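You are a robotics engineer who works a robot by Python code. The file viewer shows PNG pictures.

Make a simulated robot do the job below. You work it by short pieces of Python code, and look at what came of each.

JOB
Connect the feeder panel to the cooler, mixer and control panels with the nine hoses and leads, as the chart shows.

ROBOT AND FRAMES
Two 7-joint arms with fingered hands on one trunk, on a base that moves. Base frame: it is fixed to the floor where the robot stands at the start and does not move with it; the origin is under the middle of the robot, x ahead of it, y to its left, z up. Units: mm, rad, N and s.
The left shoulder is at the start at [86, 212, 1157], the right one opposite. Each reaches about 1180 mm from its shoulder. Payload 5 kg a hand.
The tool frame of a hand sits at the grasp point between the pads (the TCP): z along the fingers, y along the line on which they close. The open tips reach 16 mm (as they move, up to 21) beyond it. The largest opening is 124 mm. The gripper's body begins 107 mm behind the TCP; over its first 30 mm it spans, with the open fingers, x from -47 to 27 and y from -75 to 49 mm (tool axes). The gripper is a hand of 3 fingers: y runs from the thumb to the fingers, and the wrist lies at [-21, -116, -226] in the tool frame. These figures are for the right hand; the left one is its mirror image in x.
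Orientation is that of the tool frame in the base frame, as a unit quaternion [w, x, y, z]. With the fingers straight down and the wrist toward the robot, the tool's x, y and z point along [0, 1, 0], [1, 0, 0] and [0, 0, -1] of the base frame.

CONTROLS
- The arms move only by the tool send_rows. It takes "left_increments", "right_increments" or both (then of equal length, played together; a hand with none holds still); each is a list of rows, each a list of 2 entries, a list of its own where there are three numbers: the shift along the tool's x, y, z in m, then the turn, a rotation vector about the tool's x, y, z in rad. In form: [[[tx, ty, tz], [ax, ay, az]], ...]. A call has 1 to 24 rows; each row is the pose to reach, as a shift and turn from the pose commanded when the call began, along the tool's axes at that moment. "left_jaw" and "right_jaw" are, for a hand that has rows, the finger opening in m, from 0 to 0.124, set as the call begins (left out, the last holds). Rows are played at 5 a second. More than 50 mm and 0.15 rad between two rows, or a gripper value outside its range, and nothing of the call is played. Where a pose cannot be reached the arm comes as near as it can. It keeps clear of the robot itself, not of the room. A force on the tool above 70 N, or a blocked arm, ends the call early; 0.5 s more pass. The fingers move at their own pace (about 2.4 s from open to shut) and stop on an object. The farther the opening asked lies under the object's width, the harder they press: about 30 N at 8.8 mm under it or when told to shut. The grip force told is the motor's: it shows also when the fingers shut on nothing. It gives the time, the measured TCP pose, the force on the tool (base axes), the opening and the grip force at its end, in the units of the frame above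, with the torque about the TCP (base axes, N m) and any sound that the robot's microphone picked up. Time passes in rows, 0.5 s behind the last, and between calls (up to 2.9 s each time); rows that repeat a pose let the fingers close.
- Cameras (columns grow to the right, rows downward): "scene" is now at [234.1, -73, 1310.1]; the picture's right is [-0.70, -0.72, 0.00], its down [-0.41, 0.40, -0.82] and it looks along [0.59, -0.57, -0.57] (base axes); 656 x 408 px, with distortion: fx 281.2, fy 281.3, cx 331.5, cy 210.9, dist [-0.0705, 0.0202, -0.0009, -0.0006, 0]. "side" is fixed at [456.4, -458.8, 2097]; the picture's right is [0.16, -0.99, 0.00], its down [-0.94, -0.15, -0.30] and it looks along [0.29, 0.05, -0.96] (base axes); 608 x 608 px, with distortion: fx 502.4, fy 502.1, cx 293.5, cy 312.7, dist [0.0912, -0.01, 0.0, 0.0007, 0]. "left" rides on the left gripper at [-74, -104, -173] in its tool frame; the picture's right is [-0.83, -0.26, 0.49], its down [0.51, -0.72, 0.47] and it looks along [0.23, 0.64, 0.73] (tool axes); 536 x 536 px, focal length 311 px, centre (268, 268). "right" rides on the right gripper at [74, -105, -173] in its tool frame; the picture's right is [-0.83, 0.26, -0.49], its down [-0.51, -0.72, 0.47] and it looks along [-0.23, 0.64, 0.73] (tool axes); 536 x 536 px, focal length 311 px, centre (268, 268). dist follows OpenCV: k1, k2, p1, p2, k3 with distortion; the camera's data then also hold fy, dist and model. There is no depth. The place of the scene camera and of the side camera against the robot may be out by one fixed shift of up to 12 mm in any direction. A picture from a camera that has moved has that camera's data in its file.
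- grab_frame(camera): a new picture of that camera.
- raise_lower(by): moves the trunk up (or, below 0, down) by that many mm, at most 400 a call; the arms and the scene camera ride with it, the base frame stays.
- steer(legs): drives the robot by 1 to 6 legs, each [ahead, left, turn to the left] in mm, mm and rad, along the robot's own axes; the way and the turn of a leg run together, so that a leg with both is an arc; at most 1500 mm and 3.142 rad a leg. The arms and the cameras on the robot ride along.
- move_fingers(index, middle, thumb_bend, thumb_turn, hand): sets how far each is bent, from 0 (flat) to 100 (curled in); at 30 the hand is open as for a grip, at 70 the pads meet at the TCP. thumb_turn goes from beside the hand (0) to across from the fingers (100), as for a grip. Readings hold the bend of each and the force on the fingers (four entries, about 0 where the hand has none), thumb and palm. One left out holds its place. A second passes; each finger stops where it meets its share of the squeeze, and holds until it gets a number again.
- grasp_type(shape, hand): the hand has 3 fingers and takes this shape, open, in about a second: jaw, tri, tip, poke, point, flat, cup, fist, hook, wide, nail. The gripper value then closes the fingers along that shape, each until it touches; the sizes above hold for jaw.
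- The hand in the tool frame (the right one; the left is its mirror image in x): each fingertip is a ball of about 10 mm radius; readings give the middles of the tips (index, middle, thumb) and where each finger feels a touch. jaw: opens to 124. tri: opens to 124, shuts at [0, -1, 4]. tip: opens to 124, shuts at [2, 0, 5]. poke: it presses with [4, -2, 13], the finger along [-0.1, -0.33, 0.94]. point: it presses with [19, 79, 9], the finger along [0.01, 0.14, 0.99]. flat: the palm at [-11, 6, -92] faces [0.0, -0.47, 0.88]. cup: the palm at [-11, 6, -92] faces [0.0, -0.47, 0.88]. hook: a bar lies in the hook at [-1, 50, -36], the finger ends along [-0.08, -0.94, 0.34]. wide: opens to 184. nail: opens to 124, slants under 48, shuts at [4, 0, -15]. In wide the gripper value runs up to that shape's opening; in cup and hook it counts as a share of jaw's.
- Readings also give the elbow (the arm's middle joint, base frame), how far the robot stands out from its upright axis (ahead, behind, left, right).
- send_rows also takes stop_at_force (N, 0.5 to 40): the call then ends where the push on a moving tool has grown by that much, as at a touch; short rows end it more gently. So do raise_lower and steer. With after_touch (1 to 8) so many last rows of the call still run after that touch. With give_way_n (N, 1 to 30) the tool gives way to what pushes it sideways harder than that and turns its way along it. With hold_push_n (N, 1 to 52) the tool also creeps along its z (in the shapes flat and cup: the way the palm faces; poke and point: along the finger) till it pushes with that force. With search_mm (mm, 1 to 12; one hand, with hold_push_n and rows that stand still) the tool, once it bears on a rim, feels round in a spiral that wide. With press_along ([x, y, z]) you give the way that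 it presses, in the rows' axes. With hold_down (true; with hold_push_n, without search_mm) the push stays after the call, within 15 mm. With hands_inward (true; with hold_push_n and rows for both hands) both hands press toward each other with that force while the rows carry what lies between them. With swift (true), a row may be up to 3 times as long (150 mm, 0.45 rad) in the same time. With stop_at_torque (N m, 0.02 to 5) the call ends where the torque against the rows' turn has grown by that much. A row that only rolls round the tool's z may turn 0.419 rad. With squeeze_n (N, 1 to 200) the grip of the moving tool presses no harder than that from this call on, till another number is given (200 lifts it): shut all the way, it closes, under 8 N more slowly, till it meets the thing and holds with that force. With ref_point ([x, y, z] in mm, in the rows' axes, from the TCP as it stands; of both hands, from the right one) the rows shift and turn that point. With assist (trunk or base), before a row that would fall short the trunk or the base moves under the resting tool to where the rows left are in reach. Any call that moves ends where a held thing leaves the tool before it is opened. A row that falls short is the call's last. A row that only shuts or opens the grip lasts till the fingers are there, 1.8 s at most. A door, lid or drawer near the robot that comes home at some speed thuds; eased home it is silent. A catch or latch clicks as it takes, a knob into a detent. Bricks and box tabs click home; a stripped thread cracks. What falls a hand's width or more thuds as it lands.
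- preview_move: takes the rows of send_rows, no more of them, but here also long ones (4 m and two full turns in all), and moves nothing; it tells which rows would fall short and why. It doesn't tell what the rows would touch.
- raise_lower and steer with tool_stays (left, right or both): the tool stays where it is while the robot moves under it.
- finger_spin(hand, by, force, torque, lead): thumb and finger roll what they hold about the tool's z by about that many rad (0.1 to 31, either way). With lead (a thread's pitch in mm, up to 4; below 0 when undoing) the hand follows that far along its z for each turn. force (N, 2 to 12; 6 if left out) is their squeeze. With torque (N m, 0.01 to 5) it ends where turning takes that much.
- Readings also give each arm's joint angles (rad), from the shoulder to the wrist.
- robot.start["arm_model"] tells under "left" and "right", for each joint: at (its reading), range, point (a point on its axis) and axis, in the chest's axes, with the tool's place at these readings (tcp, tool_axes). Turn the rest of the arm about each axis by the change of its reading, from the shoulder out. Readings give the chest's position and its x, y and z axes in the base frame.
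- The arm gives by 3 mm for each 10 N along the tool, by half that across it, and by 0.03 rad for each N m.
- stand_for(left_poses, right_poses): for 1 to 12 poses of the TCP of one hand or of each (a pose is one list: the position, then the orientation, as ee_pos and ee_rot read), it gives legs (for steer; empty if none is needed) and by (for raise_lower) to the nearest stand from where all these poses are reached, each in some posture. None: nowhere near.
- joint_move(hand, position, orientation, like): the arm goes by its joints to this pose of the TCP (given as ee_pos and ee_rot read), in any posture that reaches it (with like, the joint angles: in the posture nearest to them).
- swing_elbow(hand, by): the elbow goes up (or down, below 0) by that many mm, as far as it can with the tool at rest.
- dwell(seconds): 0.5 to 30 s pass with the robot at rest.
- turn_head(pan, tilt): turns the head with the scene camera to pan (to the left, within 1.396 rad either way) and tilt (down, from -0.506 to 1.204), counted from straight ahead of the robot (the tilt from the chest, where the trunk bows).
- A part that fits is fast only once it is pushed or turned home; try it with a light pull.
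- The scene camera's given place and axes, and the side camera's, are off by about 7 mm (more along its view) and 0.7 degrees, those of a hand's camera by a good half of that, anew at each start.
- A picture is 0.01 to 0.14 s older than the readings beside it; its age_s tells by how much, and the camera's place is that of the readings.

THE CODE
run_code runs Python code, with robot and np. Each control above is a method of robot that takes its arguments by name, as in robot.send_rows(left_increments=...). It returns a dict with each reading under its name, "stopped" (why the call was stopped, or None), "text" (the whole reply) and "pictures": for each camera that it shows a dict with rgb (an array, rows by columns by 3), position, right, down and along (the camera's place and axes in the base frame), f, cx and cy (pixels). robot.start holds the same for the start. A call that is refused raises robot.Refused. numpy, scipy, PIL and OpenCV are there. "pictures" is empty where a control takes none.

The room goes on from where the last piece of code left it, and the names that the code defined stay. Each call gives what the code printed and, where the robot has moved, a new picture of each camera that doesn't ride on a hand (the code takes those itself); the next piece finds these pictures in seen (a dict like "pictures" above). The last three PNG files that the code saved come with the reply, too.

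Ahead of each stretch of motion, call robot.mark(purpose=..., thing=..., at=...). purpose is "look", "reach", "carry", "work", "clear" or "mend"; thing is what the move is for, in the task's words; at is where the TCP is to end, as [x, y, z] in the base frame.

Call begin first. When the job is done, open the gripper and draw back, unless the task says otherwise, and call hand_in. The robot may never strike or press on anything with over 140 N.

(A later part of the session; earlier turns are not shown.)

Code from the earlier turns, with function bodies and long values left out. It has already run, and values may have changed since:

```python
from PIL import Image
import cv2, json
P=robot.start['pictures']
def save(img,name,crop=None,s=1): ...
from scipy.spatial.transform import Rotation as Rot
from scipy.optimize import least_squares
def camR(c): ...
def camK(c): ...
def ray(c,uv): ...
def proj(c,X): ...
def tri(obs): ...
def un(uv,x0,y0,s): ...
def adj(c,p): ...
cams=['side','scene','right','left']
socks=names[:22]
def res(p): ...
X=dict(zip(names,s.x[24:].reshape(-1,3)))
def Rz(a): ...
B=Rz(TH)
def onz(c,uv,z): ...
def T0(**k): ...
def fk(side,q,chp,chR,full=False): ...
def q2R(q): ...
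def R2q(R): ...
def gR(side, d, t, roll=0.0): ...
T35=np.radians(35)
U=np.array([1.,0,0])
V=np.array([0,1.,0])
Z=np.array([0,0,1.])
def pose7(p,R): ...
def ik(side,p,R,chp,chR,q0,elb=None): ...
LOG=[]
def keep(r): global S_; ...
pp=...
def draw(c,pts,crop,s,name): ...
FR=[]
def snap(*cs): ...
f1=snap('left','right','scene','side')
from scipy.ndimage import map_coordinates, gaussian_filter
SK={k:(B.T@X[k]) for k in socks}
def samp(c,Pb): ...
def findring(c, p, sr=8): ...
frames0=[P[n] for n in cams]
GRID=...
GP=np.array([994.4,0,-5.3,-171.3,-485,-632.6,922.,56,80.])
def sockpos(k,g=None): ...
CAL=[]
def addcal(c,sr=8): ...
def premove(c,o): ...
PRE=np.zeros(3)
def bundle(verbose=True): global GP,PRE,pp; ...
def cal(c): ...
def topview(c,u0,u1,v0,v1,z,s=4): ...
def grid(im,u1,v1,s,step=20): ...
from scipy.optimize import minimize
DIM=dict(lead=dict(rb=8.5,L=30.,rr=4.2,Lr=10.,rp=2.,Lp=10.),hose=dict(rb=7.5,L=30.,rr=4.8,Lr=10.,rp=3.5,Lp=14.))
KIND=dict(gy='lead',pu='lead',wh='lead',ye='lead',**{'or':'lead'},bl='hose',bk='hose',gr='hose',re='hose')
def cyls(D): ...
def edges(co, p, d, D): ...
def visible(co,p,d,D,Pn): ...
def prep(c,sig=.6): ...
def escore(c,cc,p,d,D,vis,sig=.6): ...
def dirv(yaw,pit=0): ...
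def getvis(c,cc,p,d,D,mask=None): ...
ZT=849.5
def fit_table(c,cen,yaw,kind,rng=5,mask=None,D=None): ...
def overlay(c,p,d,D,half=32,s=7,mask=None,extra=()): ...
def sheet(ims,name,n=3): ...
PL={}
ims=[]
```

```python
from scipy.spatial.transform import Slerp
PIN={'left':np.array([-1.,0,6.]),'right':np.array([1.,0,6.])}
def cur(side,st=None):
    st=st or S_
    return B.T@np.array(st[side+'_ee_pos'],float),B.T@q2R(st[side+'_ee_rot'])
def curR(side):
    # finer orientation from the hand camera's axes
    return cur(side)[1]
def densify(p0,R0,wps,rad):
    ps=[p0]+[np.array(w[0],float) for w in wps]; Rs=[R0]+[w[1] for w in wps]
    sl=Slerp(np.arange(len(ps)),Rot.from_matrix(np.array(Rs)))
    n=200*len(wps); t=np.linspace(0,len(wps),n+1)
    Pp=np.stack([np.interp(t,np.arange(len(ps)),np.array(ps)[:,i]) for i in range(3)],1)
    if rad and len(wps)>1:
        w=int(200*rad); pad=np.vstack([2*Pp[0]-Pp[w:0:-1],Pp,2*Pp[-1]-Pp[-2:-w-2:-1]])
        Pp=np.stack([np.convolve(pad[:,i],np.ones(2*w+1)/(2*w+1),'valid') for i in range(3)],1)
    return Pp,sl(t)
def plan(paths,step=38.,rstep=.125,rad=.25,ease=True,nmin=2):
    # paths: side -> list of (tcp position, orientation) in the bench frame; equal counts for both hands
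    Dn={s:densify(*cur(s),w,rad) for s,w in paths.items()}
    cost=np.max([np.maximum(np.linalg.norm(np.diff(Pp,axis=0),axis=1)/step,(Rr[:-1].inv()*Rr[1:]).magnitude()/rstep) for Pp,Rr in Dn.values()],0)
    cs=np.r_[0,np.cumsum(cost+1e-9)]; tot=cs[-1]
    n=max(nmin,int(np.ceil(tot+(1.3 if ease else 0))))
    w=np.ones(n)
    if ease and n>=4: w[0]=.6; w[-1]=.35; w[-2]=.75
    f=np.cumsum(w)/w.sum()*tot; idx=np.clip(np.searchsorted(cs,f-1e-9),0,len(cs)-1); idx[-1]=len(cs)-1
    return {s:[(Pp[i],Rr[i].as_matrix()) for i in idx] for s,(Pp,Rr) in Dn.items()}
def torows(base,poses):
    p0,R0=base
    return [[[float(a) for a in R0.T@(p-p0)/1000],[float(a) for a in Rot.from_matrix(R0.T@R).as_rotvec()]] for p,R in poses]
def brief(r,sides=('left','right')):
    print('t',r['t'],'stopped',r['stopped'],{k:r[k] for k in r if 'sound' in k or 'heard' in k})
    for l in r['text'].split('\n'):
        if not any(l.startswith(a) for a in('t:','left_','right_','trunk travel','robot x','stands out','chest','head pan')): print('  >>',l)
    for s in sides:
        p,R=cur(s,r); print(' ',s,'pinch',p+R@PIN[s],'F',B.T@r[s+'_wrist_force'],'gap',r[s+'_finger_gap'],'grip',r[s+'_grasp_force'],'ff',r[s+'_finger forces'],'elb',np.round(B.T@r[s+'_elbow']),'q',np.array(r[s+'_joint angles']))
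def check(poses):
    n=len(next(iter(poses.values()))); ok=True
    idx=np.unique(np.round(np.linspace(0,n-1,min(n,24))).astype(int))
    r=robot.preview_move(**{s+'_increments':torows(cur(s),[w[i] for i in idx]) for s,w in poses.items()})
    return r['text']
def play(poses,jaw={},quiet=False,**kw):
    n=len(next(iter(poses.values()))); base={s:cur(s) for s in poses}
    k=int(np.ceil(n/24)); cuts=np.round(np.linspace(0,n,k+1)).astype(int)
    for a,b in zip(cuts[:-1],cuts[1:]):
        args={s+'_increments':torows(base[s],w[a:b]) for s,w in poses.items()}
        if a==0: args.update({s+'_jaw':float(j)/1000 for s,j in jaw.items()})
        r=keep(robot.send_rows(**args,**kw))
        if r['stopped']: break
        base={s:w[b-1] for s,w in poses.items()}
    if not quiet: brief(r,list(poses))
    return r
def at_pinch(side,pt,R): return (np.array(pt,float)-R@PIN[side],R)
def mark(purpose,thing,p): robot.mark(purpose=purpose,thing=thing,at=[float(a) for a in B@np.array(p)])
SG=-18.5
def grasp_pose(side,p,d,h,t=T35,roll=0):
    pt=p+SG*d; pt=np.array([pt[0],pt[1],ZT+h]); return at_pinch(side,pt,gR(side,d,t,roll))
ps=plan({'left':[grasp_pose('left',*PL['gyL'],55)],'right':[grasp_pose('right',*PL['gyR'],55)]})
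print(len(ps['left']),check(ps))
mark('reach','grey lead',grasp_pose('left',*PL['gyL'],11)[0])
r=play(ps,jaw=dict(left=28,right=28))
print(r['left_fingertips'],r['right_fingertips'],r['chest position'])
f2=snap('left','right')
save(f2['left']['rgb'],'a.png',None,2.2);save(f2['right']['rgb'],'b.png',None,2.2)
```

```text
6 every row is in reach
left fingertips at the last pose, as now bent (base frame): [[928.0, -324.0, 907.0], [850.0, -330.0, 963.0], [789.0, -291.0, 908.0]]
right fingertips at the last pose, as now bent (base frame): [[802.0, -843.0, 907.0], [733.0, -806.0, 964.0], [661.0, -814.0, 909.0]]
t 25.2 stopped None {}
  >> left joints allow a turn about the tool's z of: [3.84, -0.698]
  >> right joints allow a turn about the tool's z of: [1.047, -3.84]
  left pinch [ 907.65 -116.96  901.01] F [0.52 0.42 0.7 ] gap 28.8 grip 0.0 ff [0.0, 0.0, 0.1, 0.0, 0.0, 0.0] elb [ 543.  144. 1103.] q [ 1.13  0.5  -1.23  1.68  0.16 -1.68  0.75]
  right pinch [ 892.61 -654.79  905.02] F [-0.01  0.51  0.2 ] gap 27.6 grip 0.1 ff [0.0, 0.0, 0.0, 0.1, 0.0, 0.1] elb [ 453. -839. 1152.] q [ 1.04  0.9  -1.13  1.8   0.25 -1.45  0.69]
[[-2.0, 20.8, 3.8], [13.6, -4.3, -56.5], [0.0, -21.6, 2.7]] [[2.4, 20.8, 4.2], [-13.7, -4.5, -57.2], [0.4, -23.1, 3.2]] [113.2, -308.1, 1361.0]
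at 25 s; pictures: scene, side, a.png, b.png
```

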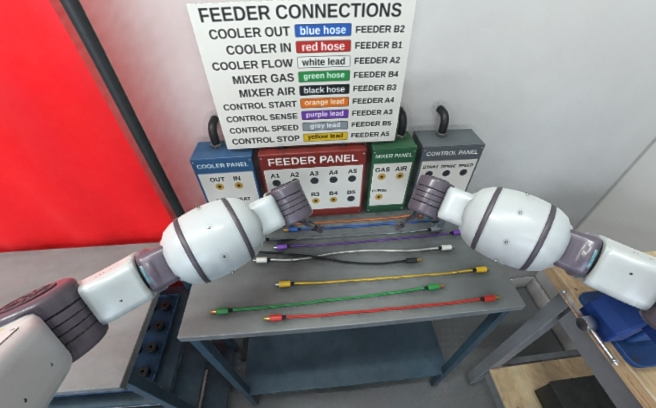

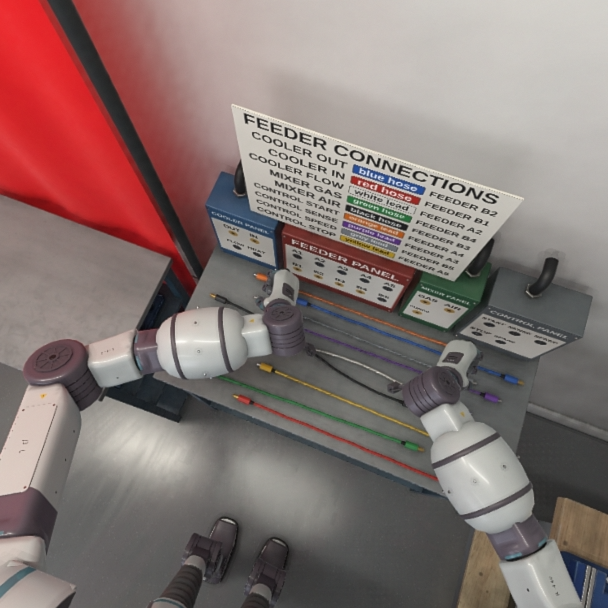

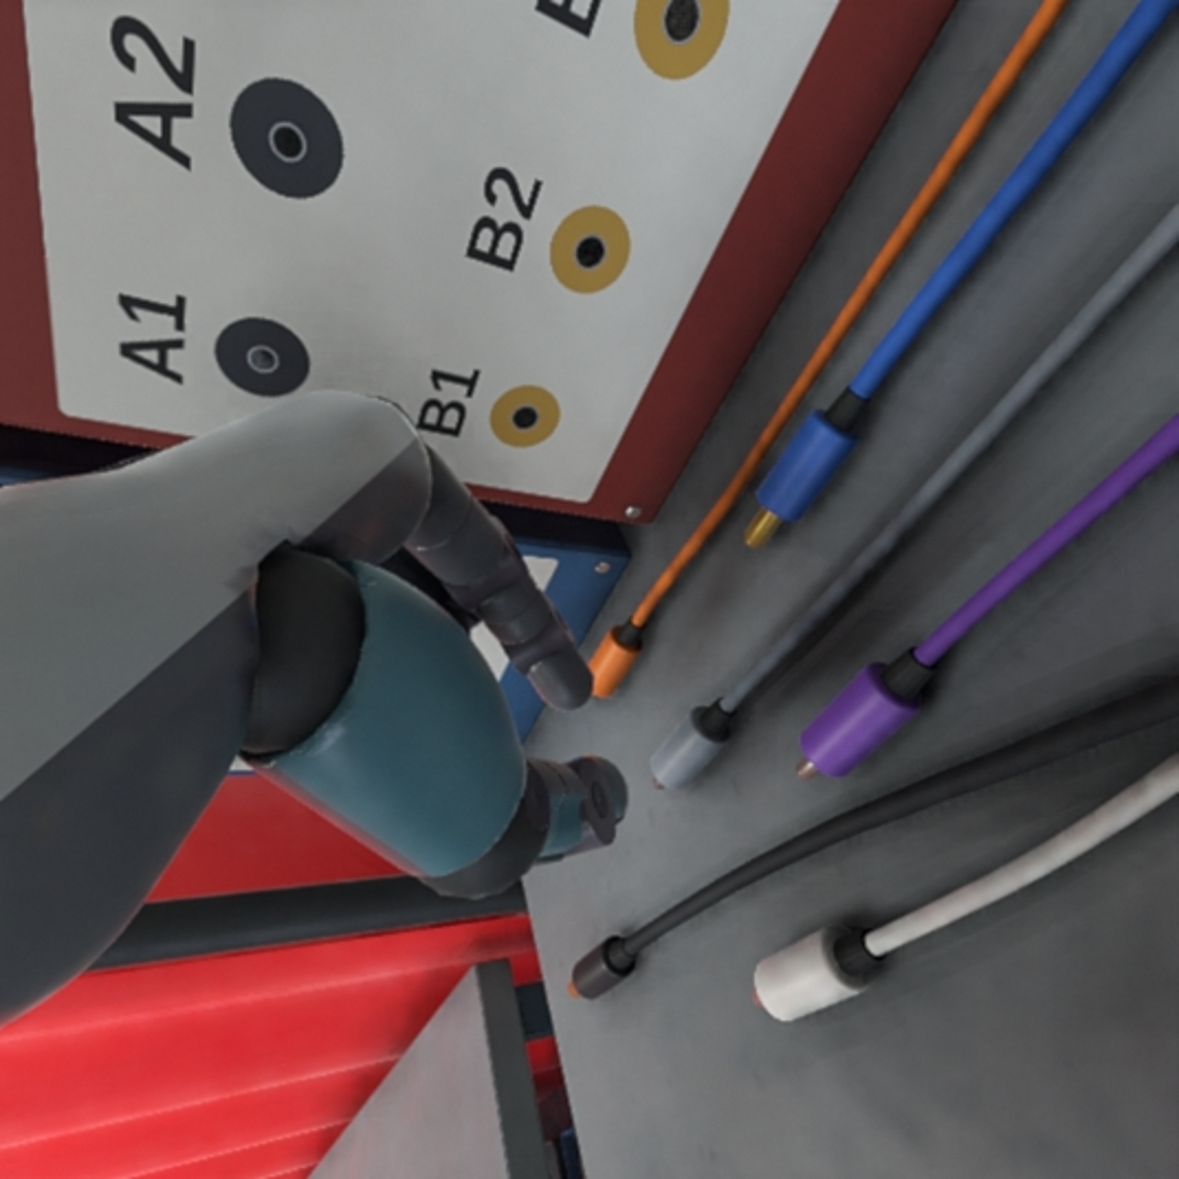

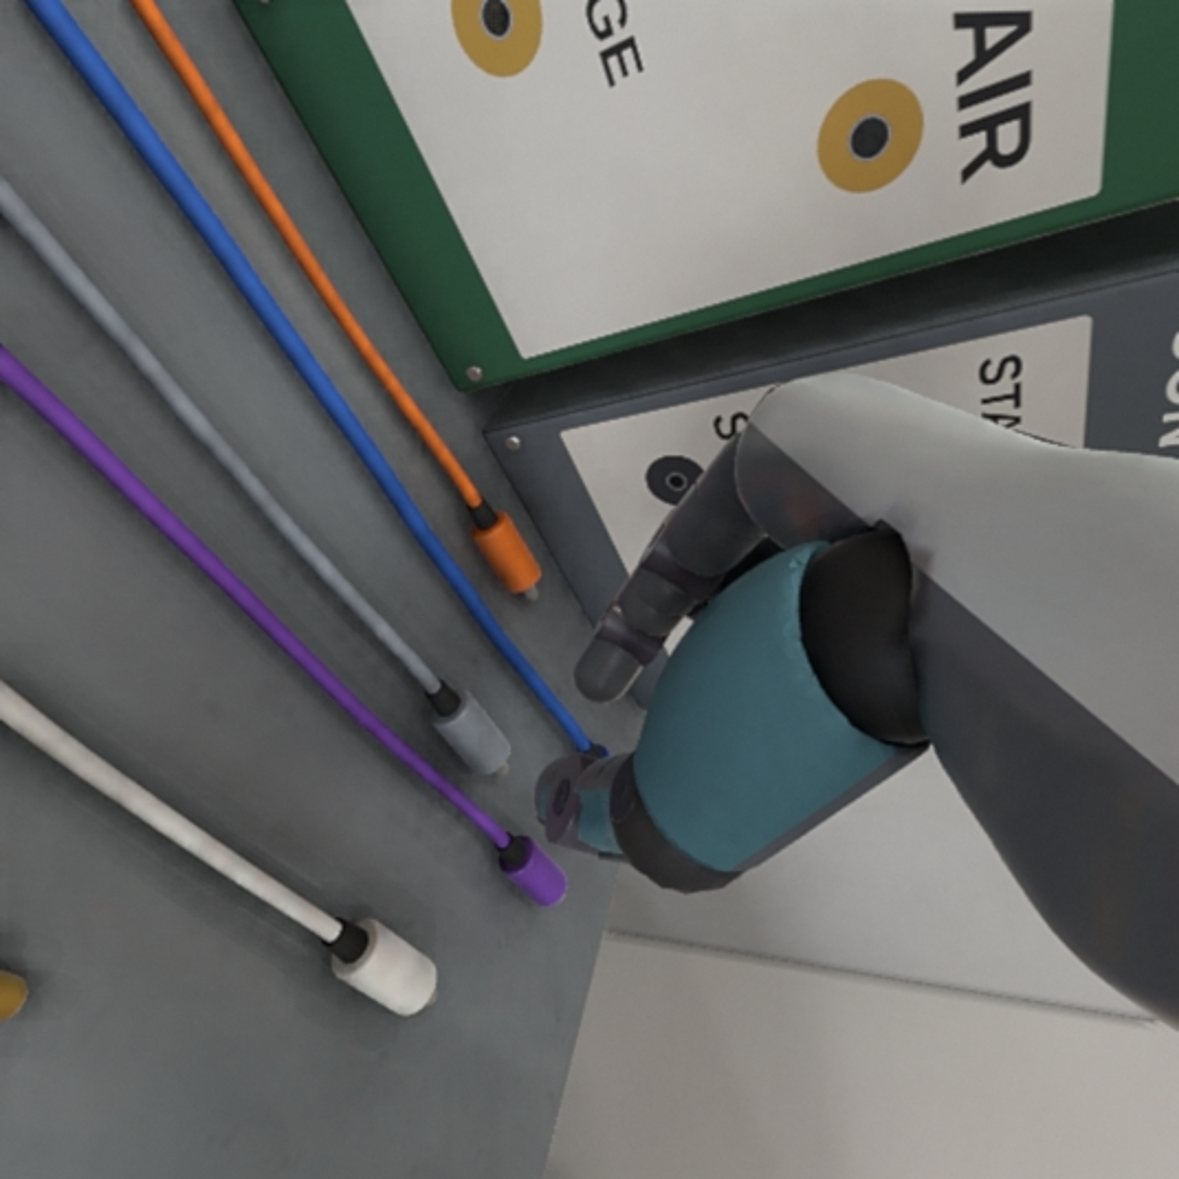

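```python
PIN={'left':np.array([-1.2,-.4,3.5]),'right':np.array([1.4,-1.,3.8])}
for n in('left','right'): print(addcal(f2[n]))
bundle()
def tipsview(c,st,side,half=70,s=6):
    cc=cal(c); p,R=cur(side,st); tips=[p+R@np.array(t) for t in st[side+'_fingertips']]
    ctr=np.round(proj(cc,B@(p+R@PIN[side]))[0]).astype(int); x0,y0=ctr-half
    im=np.array(Image.fromarray(c['rgb']).crop((x0,y0,x0+2*half,y0+2*half)).resize((2*half*s,2*half*s),Image.BICUBIC))
    im=(255*(im/255.)**.6).astype(np.uint8)
    co=B.T@cc['position']
    for t in (tips[0],tips[2]):
        w=t-co; w/=np.linalg.norm(w); e1=np.cross(w,Z); e1/=np.linalg.norm(e1); e2=np.cross(w,e1)
        for a in np.linspace(0,2*np.pi,40):
            q=proj(cc,B@(t+10*(np.cos(a)*e1+np.sin(a)*e2)))[0]; cv2.circle(im,(int((q[0]-x0+.5)*s),int((q[1]-y0+.5)*s)),1,(0,255,255),-1)
    return im
sheet([tipsview(f2[s_],S_,s_,55) for s_ in('left','right')],'a.png')
def fit_free(cs,cen,yaw,kind,rb=None):
    D=dict(DIM[kind]); ccs=[cal(c) for c in cs]
    def pd(x): d=dirv(x[3]/20); return x[:3]+d*15,d
    x=np.r_[cen,yaw*20,D['rb']]
    for sig in(1.3,1.,.6):
        vs=[getvis(c,cc,*pd(x),D) for c,cc in zip(cs,ccs)]
        s=minimize(lambda x:-sum(escore(c,cc,*pd(x),dict(D,rb=x[4]),v,sig) for c,cc,v in zip(cs,ccs,vs)),x,method='Nelder-Mead',options=dict(initial_simplex=np.vstack([x,x+np.eye(5)*.8]),xatol=.02,fatol=.02)); x=s.x
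    return x
DIM['lead'].update(Lp=12.); DIM['hose'].update(Lp=16.,rp=3.3)
for k in 'blL gyL puL whL bkL orR gyR puR whR'.split():
    n='left' if k[2]=='L' else 'right'; p,d=PL[k]
    x=fit_free([f1[n],f2[n]],p-15*d,np.arctan2(d[1],d[0]),KIND[k[:2]]); print(k,x[:3],np.degrees(x[3]/20).round(1),x[4].round(2),(x[2]-x[4]).round(2))
```

```text
['A1', 'A2', 'B1', 'B2']
['AIR']
rms 0.6137828994037464
side [-0.25 -6.16 -5.14] [-0.14 -0.33  0.17] +- [2.05 2.45 1.51] [0.11 0.11 0.15]
scene [-4.98 -7.9  -0.31] [0.31 0.18 0.54] +- [2.08 2.28 1.5 ] [0.13 0.15 0.11]
right [ 0.16  1.47 -0.6 ] [-0.28  0.37 -0.29] +- [1.39 1.44 1.2 ] [0.11 0.1  0.11]
left [ 3.44 -1.55 -2.65] [-0.25  0.02  0.33] +- [1.25 1.28 1.4 ] [0.12 0.09 0.1 ]
grid [ 993.51   -0.     -9.   -174.78 -488.83 -635.81  922.68   56.04   79.93] -0.16609732417248155 +- [1.51 0.   1.13 1.11 1.13 1.18 1.15 0.04 0.08]
pre [0.4  1.02] -0.024377349304709563
side 22 [-0.   -0.01 -0.01] [-0.   -0.01  0.  ]
scene 22 [-0.05  0.02 -0.03] [-0.02 -0.01  0.01]
right 14 [-0.05  0.08  0.04] [-0.04 -0.01 -0.03]
left 4 [ 0.01 -0.06 -0.01] [ 0.01  0.01 -0.01]
left 7 [0.21 0.08 0.24] [-0.07  0.03 -0.02]
right 6 [ 0.05 -0.05 -0.05] [0.02 0.03 0.02]
scene 10 [ 0.04 -0.04  0.03] [ 0.02  0.02 -0.  ]
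left 4 [-0.15 -0.05 -0.29] [ 0.04 -0.03  0.05]
blL [ 936.47 -210.28  861.18] 85.2 5.85 855.33
gyL [ 904.48 -112.11  858.74] 86.8 7.21 851.53
puL [ 869.8  -177.32  858.93] 89.4 7.28 851.65
whL [ 827.48 -121.14  858.63] 87.3 7.85 850.77
bkL [867.52  -9.71 858.3 ] 86.8 7.37 850.93
orR [ 959.61 -631.22  860.52] -89.8 7.43 853.09
gyR [ 893.79 -655.7   858.69] -91.0 7.94 850.74
puR [ 874.8  -724.62  855.55] -90.2 7.37 848.18
whR [ 820.15 -666.78  855.41] -91.0 8.13 847.28
at 25 s; pictures: a.png
```

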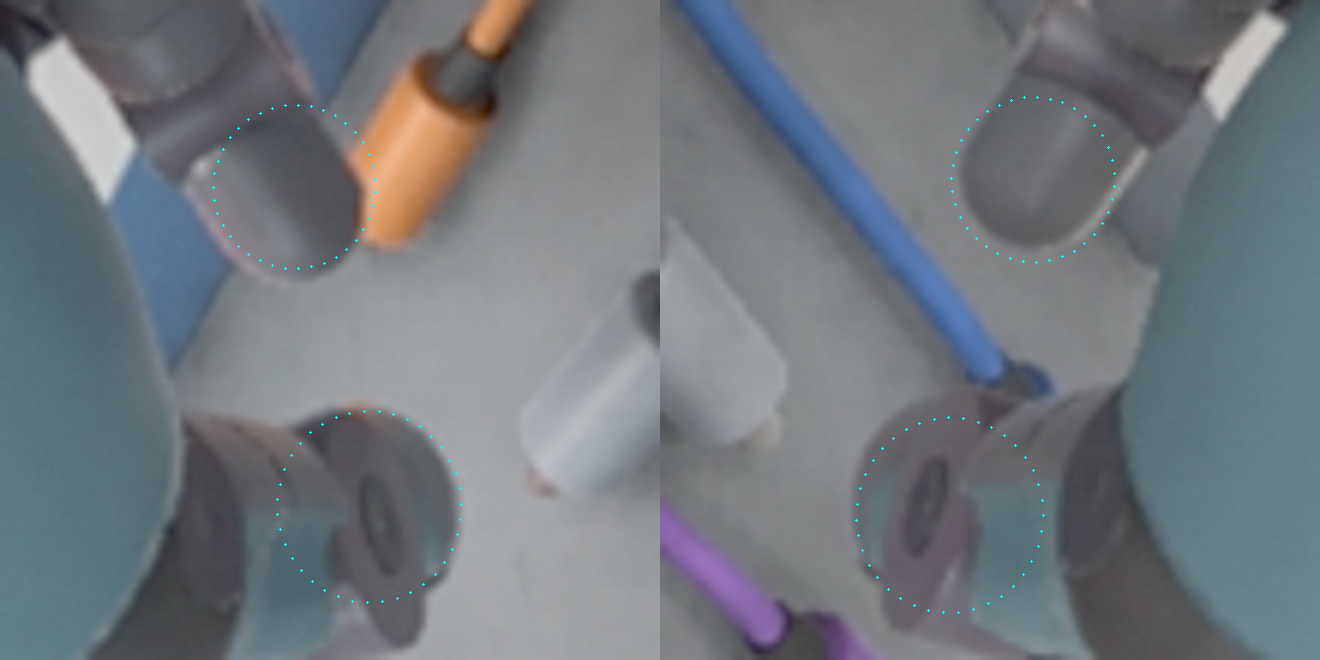

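```python
# camera mount in the tool frame, from the start data (as reported)
MOUNT={}
for s_ in('left','right'):
    Ms=[]
    for c,stt in((P[s_],robot.start),(f1[s_],LOG[-2]),(f2[s_],LOG[-1])):
        p=np.array(stt[s_+'_ee_pos']);R=q2R(stt[s_+'_ee_rot'])
        Ms.append((R.T@(c['position']-p),R.T@camR(c))); print(s_,Ms[-1][0],np.degrees(Rot.from_matrix(Ms[0][1].T@Ms[-1][1]).as_rotvec()))
    MOUNT[s_]=(np.mean([m[0] for m in Ms[:2]],0),Rot.from_matrix(np.array([m[1] for m in Ms[:2]])).mean().as_matrix())
def toolpose(c):
    t,Rm=MOUNT[c['name']]; R=camR(c)@Rm.T; return B.T@(c['position']-R@t),B.T@R
TIPOBS=[]
for s_,off in(('left',(-.8,1.8)),('right',(-.8,-1.8))):
    p,R=cur(s_); x=B@(p+R@PIN[s_]); TIPOBS.append((f2[s_],x,proj(cal(f2[s_]),x)[0]+off))
import re as _re
def bundle(verbose=True):
    global GP,pp,PRE
    n=len(CAL); sc6=np.array([1,1,1,.002,.002,.002])
    def fr(x,i):
        c,o=CAL[i]; j=cams.index(c['name']); e=x[37+6*i:43+6*i]
        cc=adj(premove(c,x[33:36]),x[6*j:6*j+6]+e)
        uv=proj(cc,np.array([sockpos(k,x[24:33]) for k in o])@B.T)
        return np.r_[(uv-np.array(list(o.values()))).ravel()/0.13,e[:3]/0.5,e[3:]/0.0015]
    def f(x):
        r=[fr(x,i) for i in range(n)]
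        for j in range(4):
            s=(8,0.009) if j<2 else (2.5,0.005)
            r+=[x[6*j:6*j+3]/s[0],x[6*j+3:6*j+6]/s[1]]
        for c,X_,uv in TIPOBS:
            j=cams.index(c['name']); r.append((proj(adj(c,x[6*j:6*j+6]),X_)[0]-uv+[0,x[36]])/.6)
        r.append([x[33]/3,x[34]/3,x[35]/.003,(x[31]-56)/.05,(x[32]-80)/.1,x[36]/1.5])
        return np.concatenate(r)
    x0=np.r_[np.concatenate([pp[k] for k in cams]),GP,PRE,0,np.zeros(6*n)]
    xs=np.r_[np.tile(sc6,4),1,.002,np.ones(7),1,1,.002,1,np.tile(sc6,n)]
    m=len(f(x0)); sp=np.zeros((m,len(x0)),bool); sp[:,:37]=True; a=0
    for i in range(n):
        b=a+2*len(CAL[i][1])+6; sp[a:b,37+6*i:43+6*i]=True; a=b
    def jac(x):
        J=np.zeros((m,len(x))); f0_=f(x)
        for k in range(37):
            y=x.copy(); y[k]+=xs[k]*.01; J[:,k]=(f(y)-f0_)/(xs[k]*.01)
        for k in range(6):
            y=x.copy(); y[37+k::6]+=sc6[k]*.01; df=(f(y)-f0_)/(sc6[k]*.01)
            J[:,37+k::6]=df[:,None]*sp[:,37+k::6]
        return J
    s=least_squares(f,x0,jac=jac,x_scale=xs,loss='soft_l1',f_scale=2,max_nfev=15)
    sd_=np.sqrt(np.diag(np.linalg.inv(s.jac.T@s.jac)))
    pp={k:s.x[6*j:6*j+6] for j,k in enumerate(cams)}; GP=s.x[24:33]; PRE=s.x[33:36]
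    print('rms',np.sqrt(np.mean(s.fun**2)).round(2),'grid',GP,np.degrees(GP[1]).round(2),'+-',sd_[24:31])
    if verbose:
        for j,k in enumerate(cams): print(k,pp[k][:3],np.degrees(pp[k][3:]),'+-',sd_[6*j:6*j+3],np.degrees(sd_[6*j+3:6*j+6]))
        for i in range(max(0,n-6),n): print(CAL[i][0]['name'],len(CAL[i][1]),s.x[37+6*i:40+6*i],np.degrees(s.x[40+6*i:43+6*i]))
bundle()
DIM['lead'].update(rb=8.); DIM['hose'].update(rb=7.4)
zs=[]
for k in 'gyL puL whL bkL gyR puR whR'.split():
    n='left' if k[2]=='L' else 'right'; p,d=PL[k]
    x=fit_free([f1[n],f2[n]],p-15*d,np.arctan2(d[1],d[0]),KIND[k[:2]]); print(k,x[:3],np.degrees(x[3]/20).round(1),x[4].round(2),(x[2]-x[4]).round(2))
ZT=850.; ims=[]
for k in('gyL','gyR'):
    n='left' if k[2]=='L' else 'right'; p,d=PL[k]
    p,d,sc_=fit_table(f2[n],p-15*d,np.arctan2(d[1],d[0]),'lead',2.5); PL[k]=(p,d); print(k,p-15*d,d); ims.append(overlay(f2[n],p,d,DIM['lead'],36,8))
sheet(ims,'a.png')
```

```text
left [ -74.9  -103.61 -172.99] [0. 0. 0.]
left [ -73.9  -103.99 -173.77] [ 0.07 -0.18  0.02]
left [ -72.53 -104.95 -173.88] [-0.02 -0.11 -0.24]
right [  74.4 -103.3 -173.4] [0. 0. 0.]
right [  73.07 -104.61 -172.34] [-0.03 -0.01  0.03]
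right [  75.22 -103.55 -174.64] [-0.01 -0.05  0.04]
rms 0.57 grid [ 993.71   -0.    -10.44 -176.23 -490.33 -637.33  922.62   56.04   79.93] -0.24 +- [1.1  0.   0.74 0.67 0.63 0.69 0.67]
side [ 0.46 -5.89 -5.25] [-0.13 -0.3   0.25] +- [2.14 2.39 1.31] [0.13 0.12 0.14]
scene [-4.89 -8.25  0.23] [0.31 0.25 0.59] +- [2.   2.22 1.29] [0.15 0.14 0.11]
right [0.54 2.6  0.02] [-0.29  0.41 -0.23] +- [0.55 0.93 1.  ] [0.11 0.1  0.09]
left [ 3.91 -2.61 -3.05] [-0.2   0.05  0.37] +- [0.53 0.85 1.1 ] [0.12 0.1  0.1 ]
right 14 [-0.04  0.03 -0.01] [-0.01 -0.   -0.03]
left 4 [0.1  0.03 0.02] [-0.02  0.02  0.01]
left 7 [0.18 0.09 0.21] [-0.07  0.01 -0.04]
right 6 [-0.05 -0.14  0.05] [0.01 0.02 0.01]
scene 10 [ 0.07 -0.04 -0.  ] [ 0.02  0.03 -0.  ]
left 4 [-0.24 -0.03 -0.4 ] [ 0.05 -0.04  0.06]
gyL [ 904.86 -113.53  858.98] 86.8 7.14 851.84
puL [ 870.1  -178.69  858.94] 89.5 7.26 851.68
whL [ 827.98 -122.4   858.49] 87.2 7.86 850.63
bkL [868.11 -11.19 858.25] 86.6 7.37 850.88
gyR [ 893.89 -657.42  858.26] -91.1 7.98 850.28
puR [ 874.7  -726.28  855.31] -90.2 7.41 847.89
whR [ 819.84 -667.79  855.69] -91.0 8.11 847.58
gyL [ 904.67 -113.64  858.  ] [0.02 1.   0.  ]
gyR [ 894.15 -657.58  858.  ] [-0.02 -1.    0.  ]
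at 25 s; pictures: a.png
```

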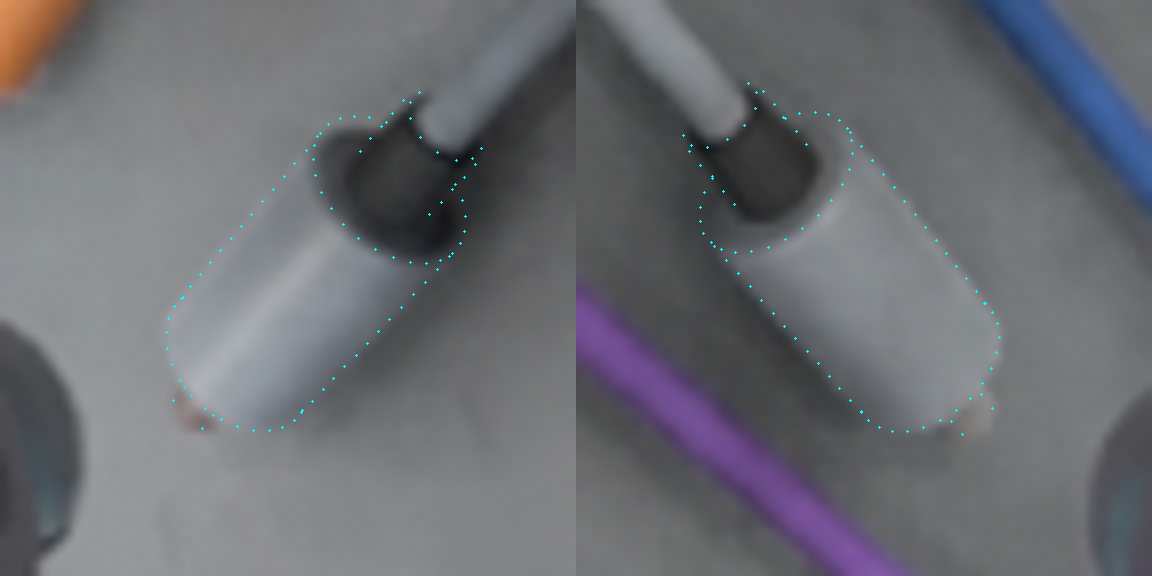

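```python
MOUNT['left']=(np.array([-74.,-104.1,-173.4]),MOUNT['left'][1]); MOUNT['right']=(np.array([74.,-104.1,-173.4]),MOUNT['right'][1])
T2=[]
for c,x,uv in TIPOBS:
    p,R=toolpose(c); T2.append((c,B@(p+R@PIN[c['name']]),uv))
TIPOBS=T2; bundle()
NOW={}; MS={'left':[],'right':[]}
def keep(r):
    global S_
    S_=r; LOG.append({k:v for k,v in r.items() if k!='pictures'})
    for s_ in('left','right'):
        c=dict(robot.grab_frame(camera=s_)['pictures'][s_]); c['name']=s_; c['st']=LOG[-1]; NOW[s_]=c
        MS[s_].append(q2R(r[s_+'_ee_rot']).T@(c['position']-np.array(r[s_+'_ee_pos'])))
    return r
for s_ in('left','right'): NOW[s_]=f2[s_]; f2[s_]['st']=LOG[-1]
def cur(side,st=None): return toolpose(NOW[side])
for k in('gyL','gyR'):
    n='left' if k[2]=='L' else 'right'; p,d=PL[k]
    p,d,sc_=fit_table(f2[n],p-15*d,np.arctan2(d[1],d[0]),'lead',2.5,D=dict(DIM['lead'],rb=7.6)); PL[k]=(p,d); print(k,p-15*d,d)
    p,R=cur(n); print(p+R@PIN[n])
gl=grasp_pose('left',*PL['gyL'],11.5); gr=grasp_pose('right',*PL['gyR'],13.2,roll=np.radians(-6))
print('right thumb/index heights',(gr[0]+gr[1]@np.array(S_['right_fingertips'][2]))[2],(gr[0]+gr[1]@np.array(S_['right_fingertips'][0]))[2])
```

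```text
rms 0.56 grid [ 993.67   -0.     -8.66 -174.41 -488.44 -635.4   923.04   56.04   79.92] -0.15 +- [1.08 0.   0.73 0.67 0.62 0.69 0.67]
side [-0.49 -6.31 -5.31] [-0.14 -0.34  0.15] +- [2.14 2.39 1.3 ] [0.13 0.12 0.14]
scene [-5.04 -8.05 -0.52] [0.32 0.16 0.52] +- [1.99 2.22 1.29] [0.15 0.14 0.11]
right [ 0.31  1.2  -0.75] [-0.26  0.36 -0.3 ] +- [0.55 0.91 1.  ] [0.11 0.1  0.09]
left [ 2.92 -1.41 -2.53] [-0.25  0.03  0.32] +- [0.53 0.84 1.08] [0.12 0.1  0.1 ]
right 14 [-0.09  0.1   0.08] [-0.04 -0.01 -0.04]
left 4 [ 0.02 -0.11 -0.04] [ 0.01  0.01 -0.01]
left 7 [0.29 0.06 0.25] [-0.08  0.02 -0.03]
right 6 [ 0.1  -0.08 -0.1 ] [0.02 0.04 0.02]
scene 10 [ 0.05 -0.06  0.06] [ 0.03  0.02 -0.  ]
left 4 [-0.15 -0.01 -0.31] [ 0.04 -0.03  0.07]
gyL [ 904.38 -110.89  857.6 ] [-0.  1.  0.]
[ 906.17 -117.53  904.06]
gyR [ 895.17 -656.53  857.6 ] [-0.01 -1.    0.  ]
[ 892.1  -651.4   906.73]
right thumb/index heights 866.5693121490422 860.0249793186744
at 25 s; pictures: none, as the robot has not moved
```

```python
gl=grasp_pose('left',*PL['gyL'],11.8); gr=grasp_pose('right',*PL['gyR'],13.2,roll=np.radians(-3.5))
ps=plan({'left':[(gl[0]+Z*20,gl[1]),gl],'right':[(gr[0]+Z*20,gr[1]),gr]},step=12)
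r=play(ps,stop_at_force=4)
print(r['left_fingertips'],r['right_fingertips'],gl[0]+gl[1]@PIN['left'],gr[0]+gr[1]@PIN['right'])
f3=dict(NOW)
sheet([overlay(f3['left'],*PL['gyL'],DIM['lead'],55,6),overlay(f3['right'],*PL['gyR'],DIM['lead'],55,6)],'a.png')
```

```text
t 27.5 stopped None {}
  >> left joints allow a turn about the tool's z of: [3.84, -2.094]
  >> right joints allow a turn about the tool's z of: [3.142, -3.665]
  left pinch [ 903.05 -111.83  863.25] F [-0.57  0.28  0.1 ] gap 28.4 grip 0.1 ff [0.2, 0.0, 0.0, 0.0, 0.0, 0.1] elb [ 537.  140. 1088.] q [ 1.1   0.5  -1.26  1.64  0.12 -1.65  0.79]
  right pinch [ 895.42 -655.05  863.06] F [ 0.44 -0.62  3.8 ] gap 29.0 grip 0.0 ff [3.5, 0.0, 0.0, 0.1, 0.0, 0.0] elb [ 462. -825. 1138.] q [ 1.03  0.86 -1.15  1.7   0.27 -1.42  0.68]
[[-1.9, 21.9, 5.5], [13.6, -4.3, -56.5], [0.9, -25.1, 2.8]] [[2.2, 23.6, 4.0], [-13.1, -3.7, -57.9], [0.0, -24.7, 3.1]] [ 904.39 -114.39  861.8 ] [ 895.2  -653.03  863.2 ]
at 28 s; pictures: scene, side, a.png
```

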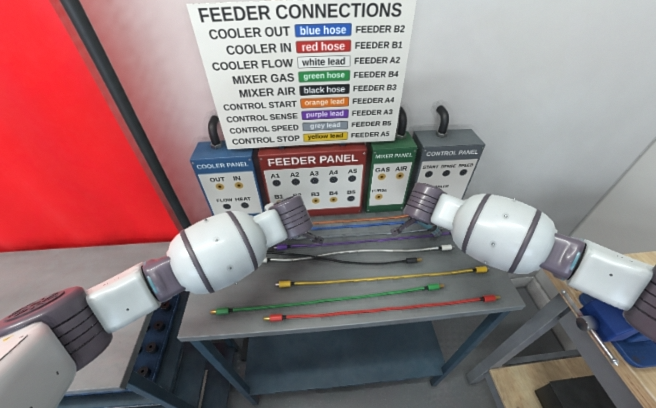

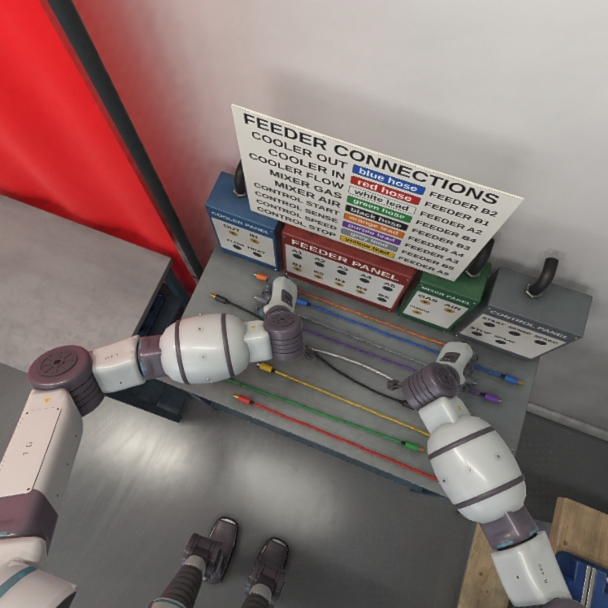

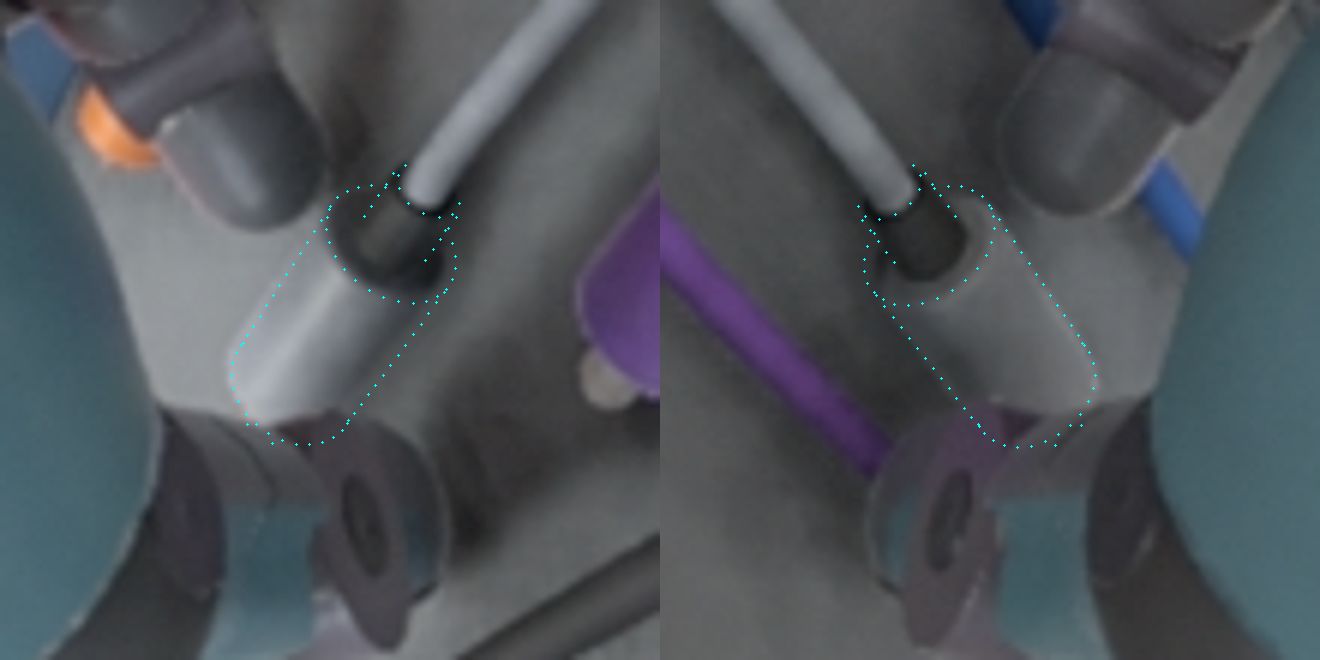

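```python
def still(sides,n=1,d=None):
    out={}
    for s_ in sides:
        p,R=cur(s_); dd=np.zeros(3) if d is None else np.array(d[s_],float)
        out[s_+'_increments']=[[[float(a) for a in R.T@dd/1000],[0,0,0]]]*n
    return out
r=keep(robot.send_rows(**still(('left','right'),3,dict(left=[0.5,-1.5,-.3],right=[0,1,.3])),left_jaw=0,right_jaw=0,squeeze_n=25)); brief(r)
print(r['left_fingertips'],r['right_fingertips']); print(r['text'])
f4=dict(NOW)
sheet([overlay(f4['left'],*PL['gyL'],DIM['lead'],55,6),overlay(f4['right'],*PL['gyR'],DIM['lead'],55,6)],'a.png')
```

```text
t 28.6 stopped None {}
  >> left joints allow a turn about the tool's z of: [3.665, -2.094]
  >> right joints allow a turn about the tool's z of: [3.142, -3.665]
  left pinch [ 903.49 -115.99  865.3 ] F [ 2.38 -0.6   6.4 ] gap 8.9 grip 7.7 ff [6.5, 0.0, 0.1, 0.0, 1.2, 0.1] elb [ 539.  136. 1089.] q [ 1.1   0.49 -1.26  1.64  0.12 -1.65  0.79]
  right pinch [ 895.7  -652.43  863.95] F [ 1.57 -0.17  5.8 ] gap 9.6 grip 0.0 ff [5.9, 0.0, 0.1, 0.0, 0.3, 0.1] elb [ 464. -823. 1138.] q [ 1.03  0.86 -1.15  1.7   0.26 -1.42  0.68]
[[-2.8, 14.4, 5.4], [13.6, -4.3, -56.5], [-1.5, -16.0, 3.8]] [[1.5, 15.5, 5.9], [-13.1, -3.7, -57.9], [-0.2, -16.4, 3.7]]
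t: 28.6
left_ee_pos: [857.7, -308.1, 866.9]
left_ee_rot: [-0.188, 0.743, 0.596, 0.238]
left_wrist_force: [2.2, -1.1, 6.4]
left_mean force: [1.54, 0.02, 4.38]
left_wrist_torque: [0.0, -0.13, -0.03]
left_finger_gap: 8.9
left_grasp_force: 7.7
left_shape: tip
left_bend: [64.0, 93.0, 66.0, 100.0]
left_finger forces: [6.5, 0.0, 0.1, 0.0, 1.2, 0.1]
left_fingertips: [[-2.8, 14.4, 5.4], [13.6, -4.3, -56.5], [-1.5, -16.0, 3.8]]
left_touch: [[-5.2, 16.1, 14.9], -, [-3.0, -8.8, 7.1]]
left_joint angles: [1.101, 0.49, -1.262, 1.635, 0.119, -1.651, 0.792]
left_elbow: [556.2, 17.3, 1089.0]
right_ee_pos: [735.8, -828.1, 869.5]
right_ee_rot: [0.167, 0.74, 0.601, -0.251]
right_wrist_force: [1.5, -0.5, 5.8]
right_mean force: [1.55, -0.91, 4.96]
right_wrist_torque: [-0.05, -0.13, 0.02]
right_finger_gap: 9.6
right_grasp_force: 0.0
right_shape: tip
right_bend: [64.0, 93.0, 66.0, 100.0]
right_finger forces: [5.9, 0.0, 0.1, 0.0, 0.3, 0.1]
right_fingertips: [[1.5, 15.5, 5.9], [-13.1, -3.7, -57.9], [-0.2, -16.4, 3.7]]
right_touch: [[6.3, 19.2, 17.5], -, [4.3, -7.7, 8.2]]
right_joint angles: [1.033, 0.859, -1.148, 1.703, 0.264, -1.424, 0.679]
right_elbow: [276.7, -903.3, 1137.9]
left joints allow a turn about the tool's z of: [3.665, -2.094]
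right joints allow a turn about the tool's z of: [3.142, -3.665]
trunk travel left (down, up): [-540.0, 24.0]
robot x, y, heading: [104.3, -307.3, -0.205]
stands out: [785.0, 260.0, 496.0, 645.0]
chest position: [113.8, -306.6, 1362.4]
chest axes: [[0.9573, -0.1964, -0.2123], [0.201, 0.9796, -0.0002], [0.208, -0.0425, 0.9772]]
head pan, tilt: [-0.098, 0.78]
at 29 s; pictures: scene, side, a.png
```

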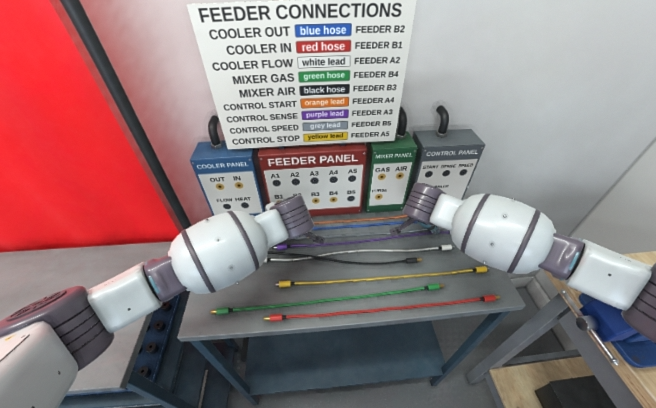

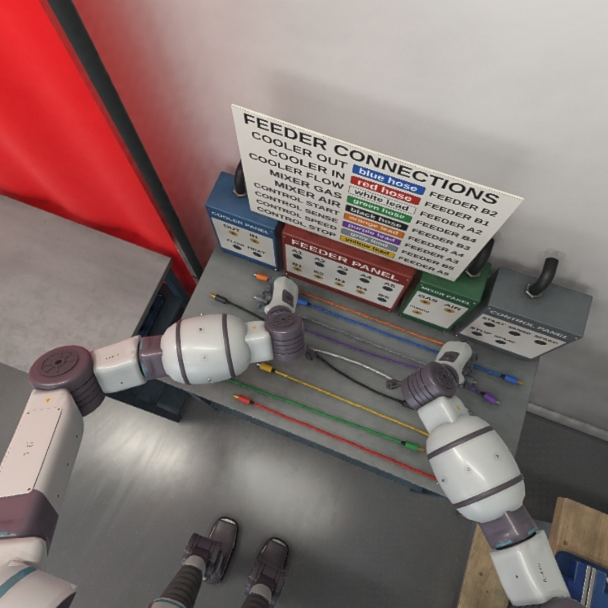

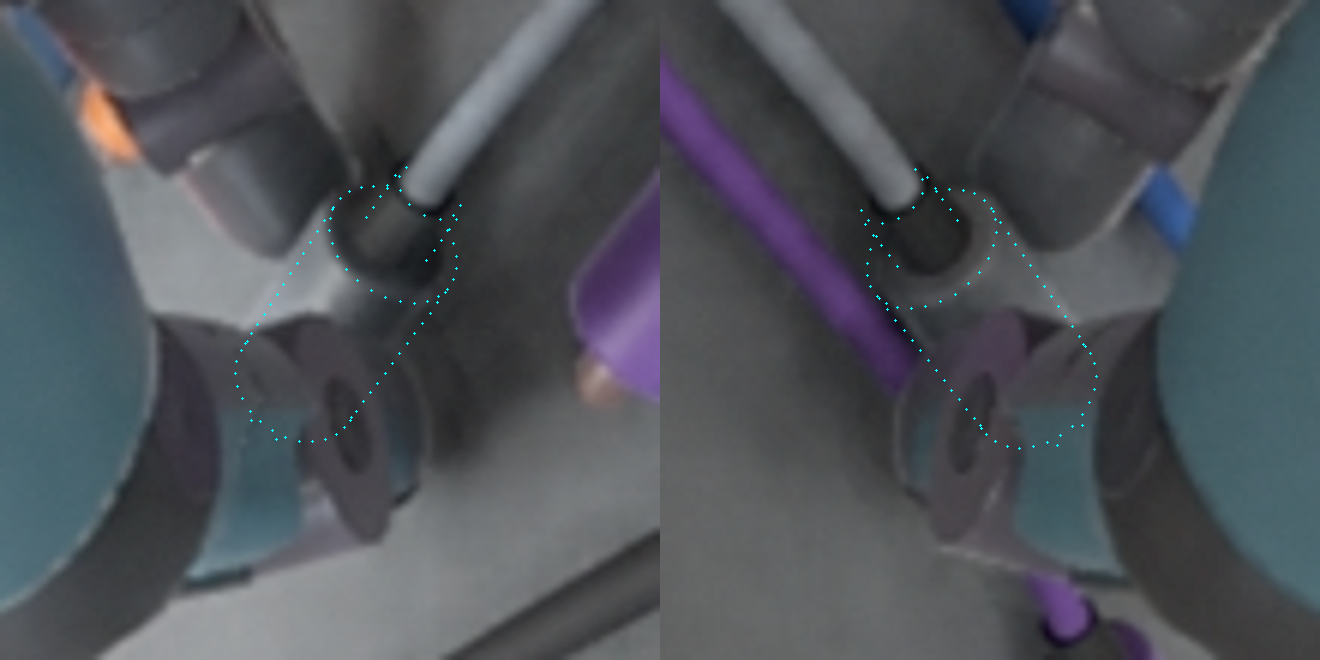

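```python
mark('carry','grey lead',sockpos('B5')-18*U)
ps=plan({s_:[(cur(s_)[0]+Z*25,cur(s_)[1])] for s_ in('left','right')},step=8)
r=play(ps); print(r['left_fingertips'],r['right_fingertips'],r.get('left_touch'),r.get('right_touch'))
f5=dict(NOW)
sheet([tipsview(f5[s_],S_,s_,55) for s_ in('left','right')],'a.png')
sheet([f5['left']['rgb'],f5['right']['rgb']],'b.png')
```

```text
t 29.8 stopped stopped in row 4 (left hand): the held thing left the tool; the commanded pose is now the measured one {}
  >> left joints allow a turn about the tool's z of: [3.84, -0.698]
  >> right joints allow a turn about the tool's z of: [3.142, -3.665]
  >> stopped in row 4 (left hand): the held thing left the tool; the commanded pose is now the measured one
  left pinch [ 903.48 -115.25  875.25] F [0.04 0.73 0.8 ] gap 0.0 grip 18.2 ff [0.0, 0.0, 0.1, 0.1, 0.1, 0.0] elb [ 539.  139. 1091.] q [ 1.11  0.5  -1.25  1.66  0.13 -1.67  0.78]
  right pinch [ 896.25 -653.43  878.85] F [ 0.58  0.64 -0.4 ] gap 3.2 grip 14.1 ff [0.0, 0.0, 0.0, 0.1, 0.0, 0.0] elb [ 460. -827. 1140.] q [ 1.04  0.87 -1.13  1.72  0.28 -1.44  0.66]
[[-4.1, 8.4, 6.1], [13.2, -5.1, -57.1], [1.3, -9.7, 3.0]] [[3.8, 5.1, 3.9], [-13.4, -4.0, -68.2], [-1.3, -9.4, 2.5]] None None
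at 30 s; pictures: scene, side, a.png, b.png
```

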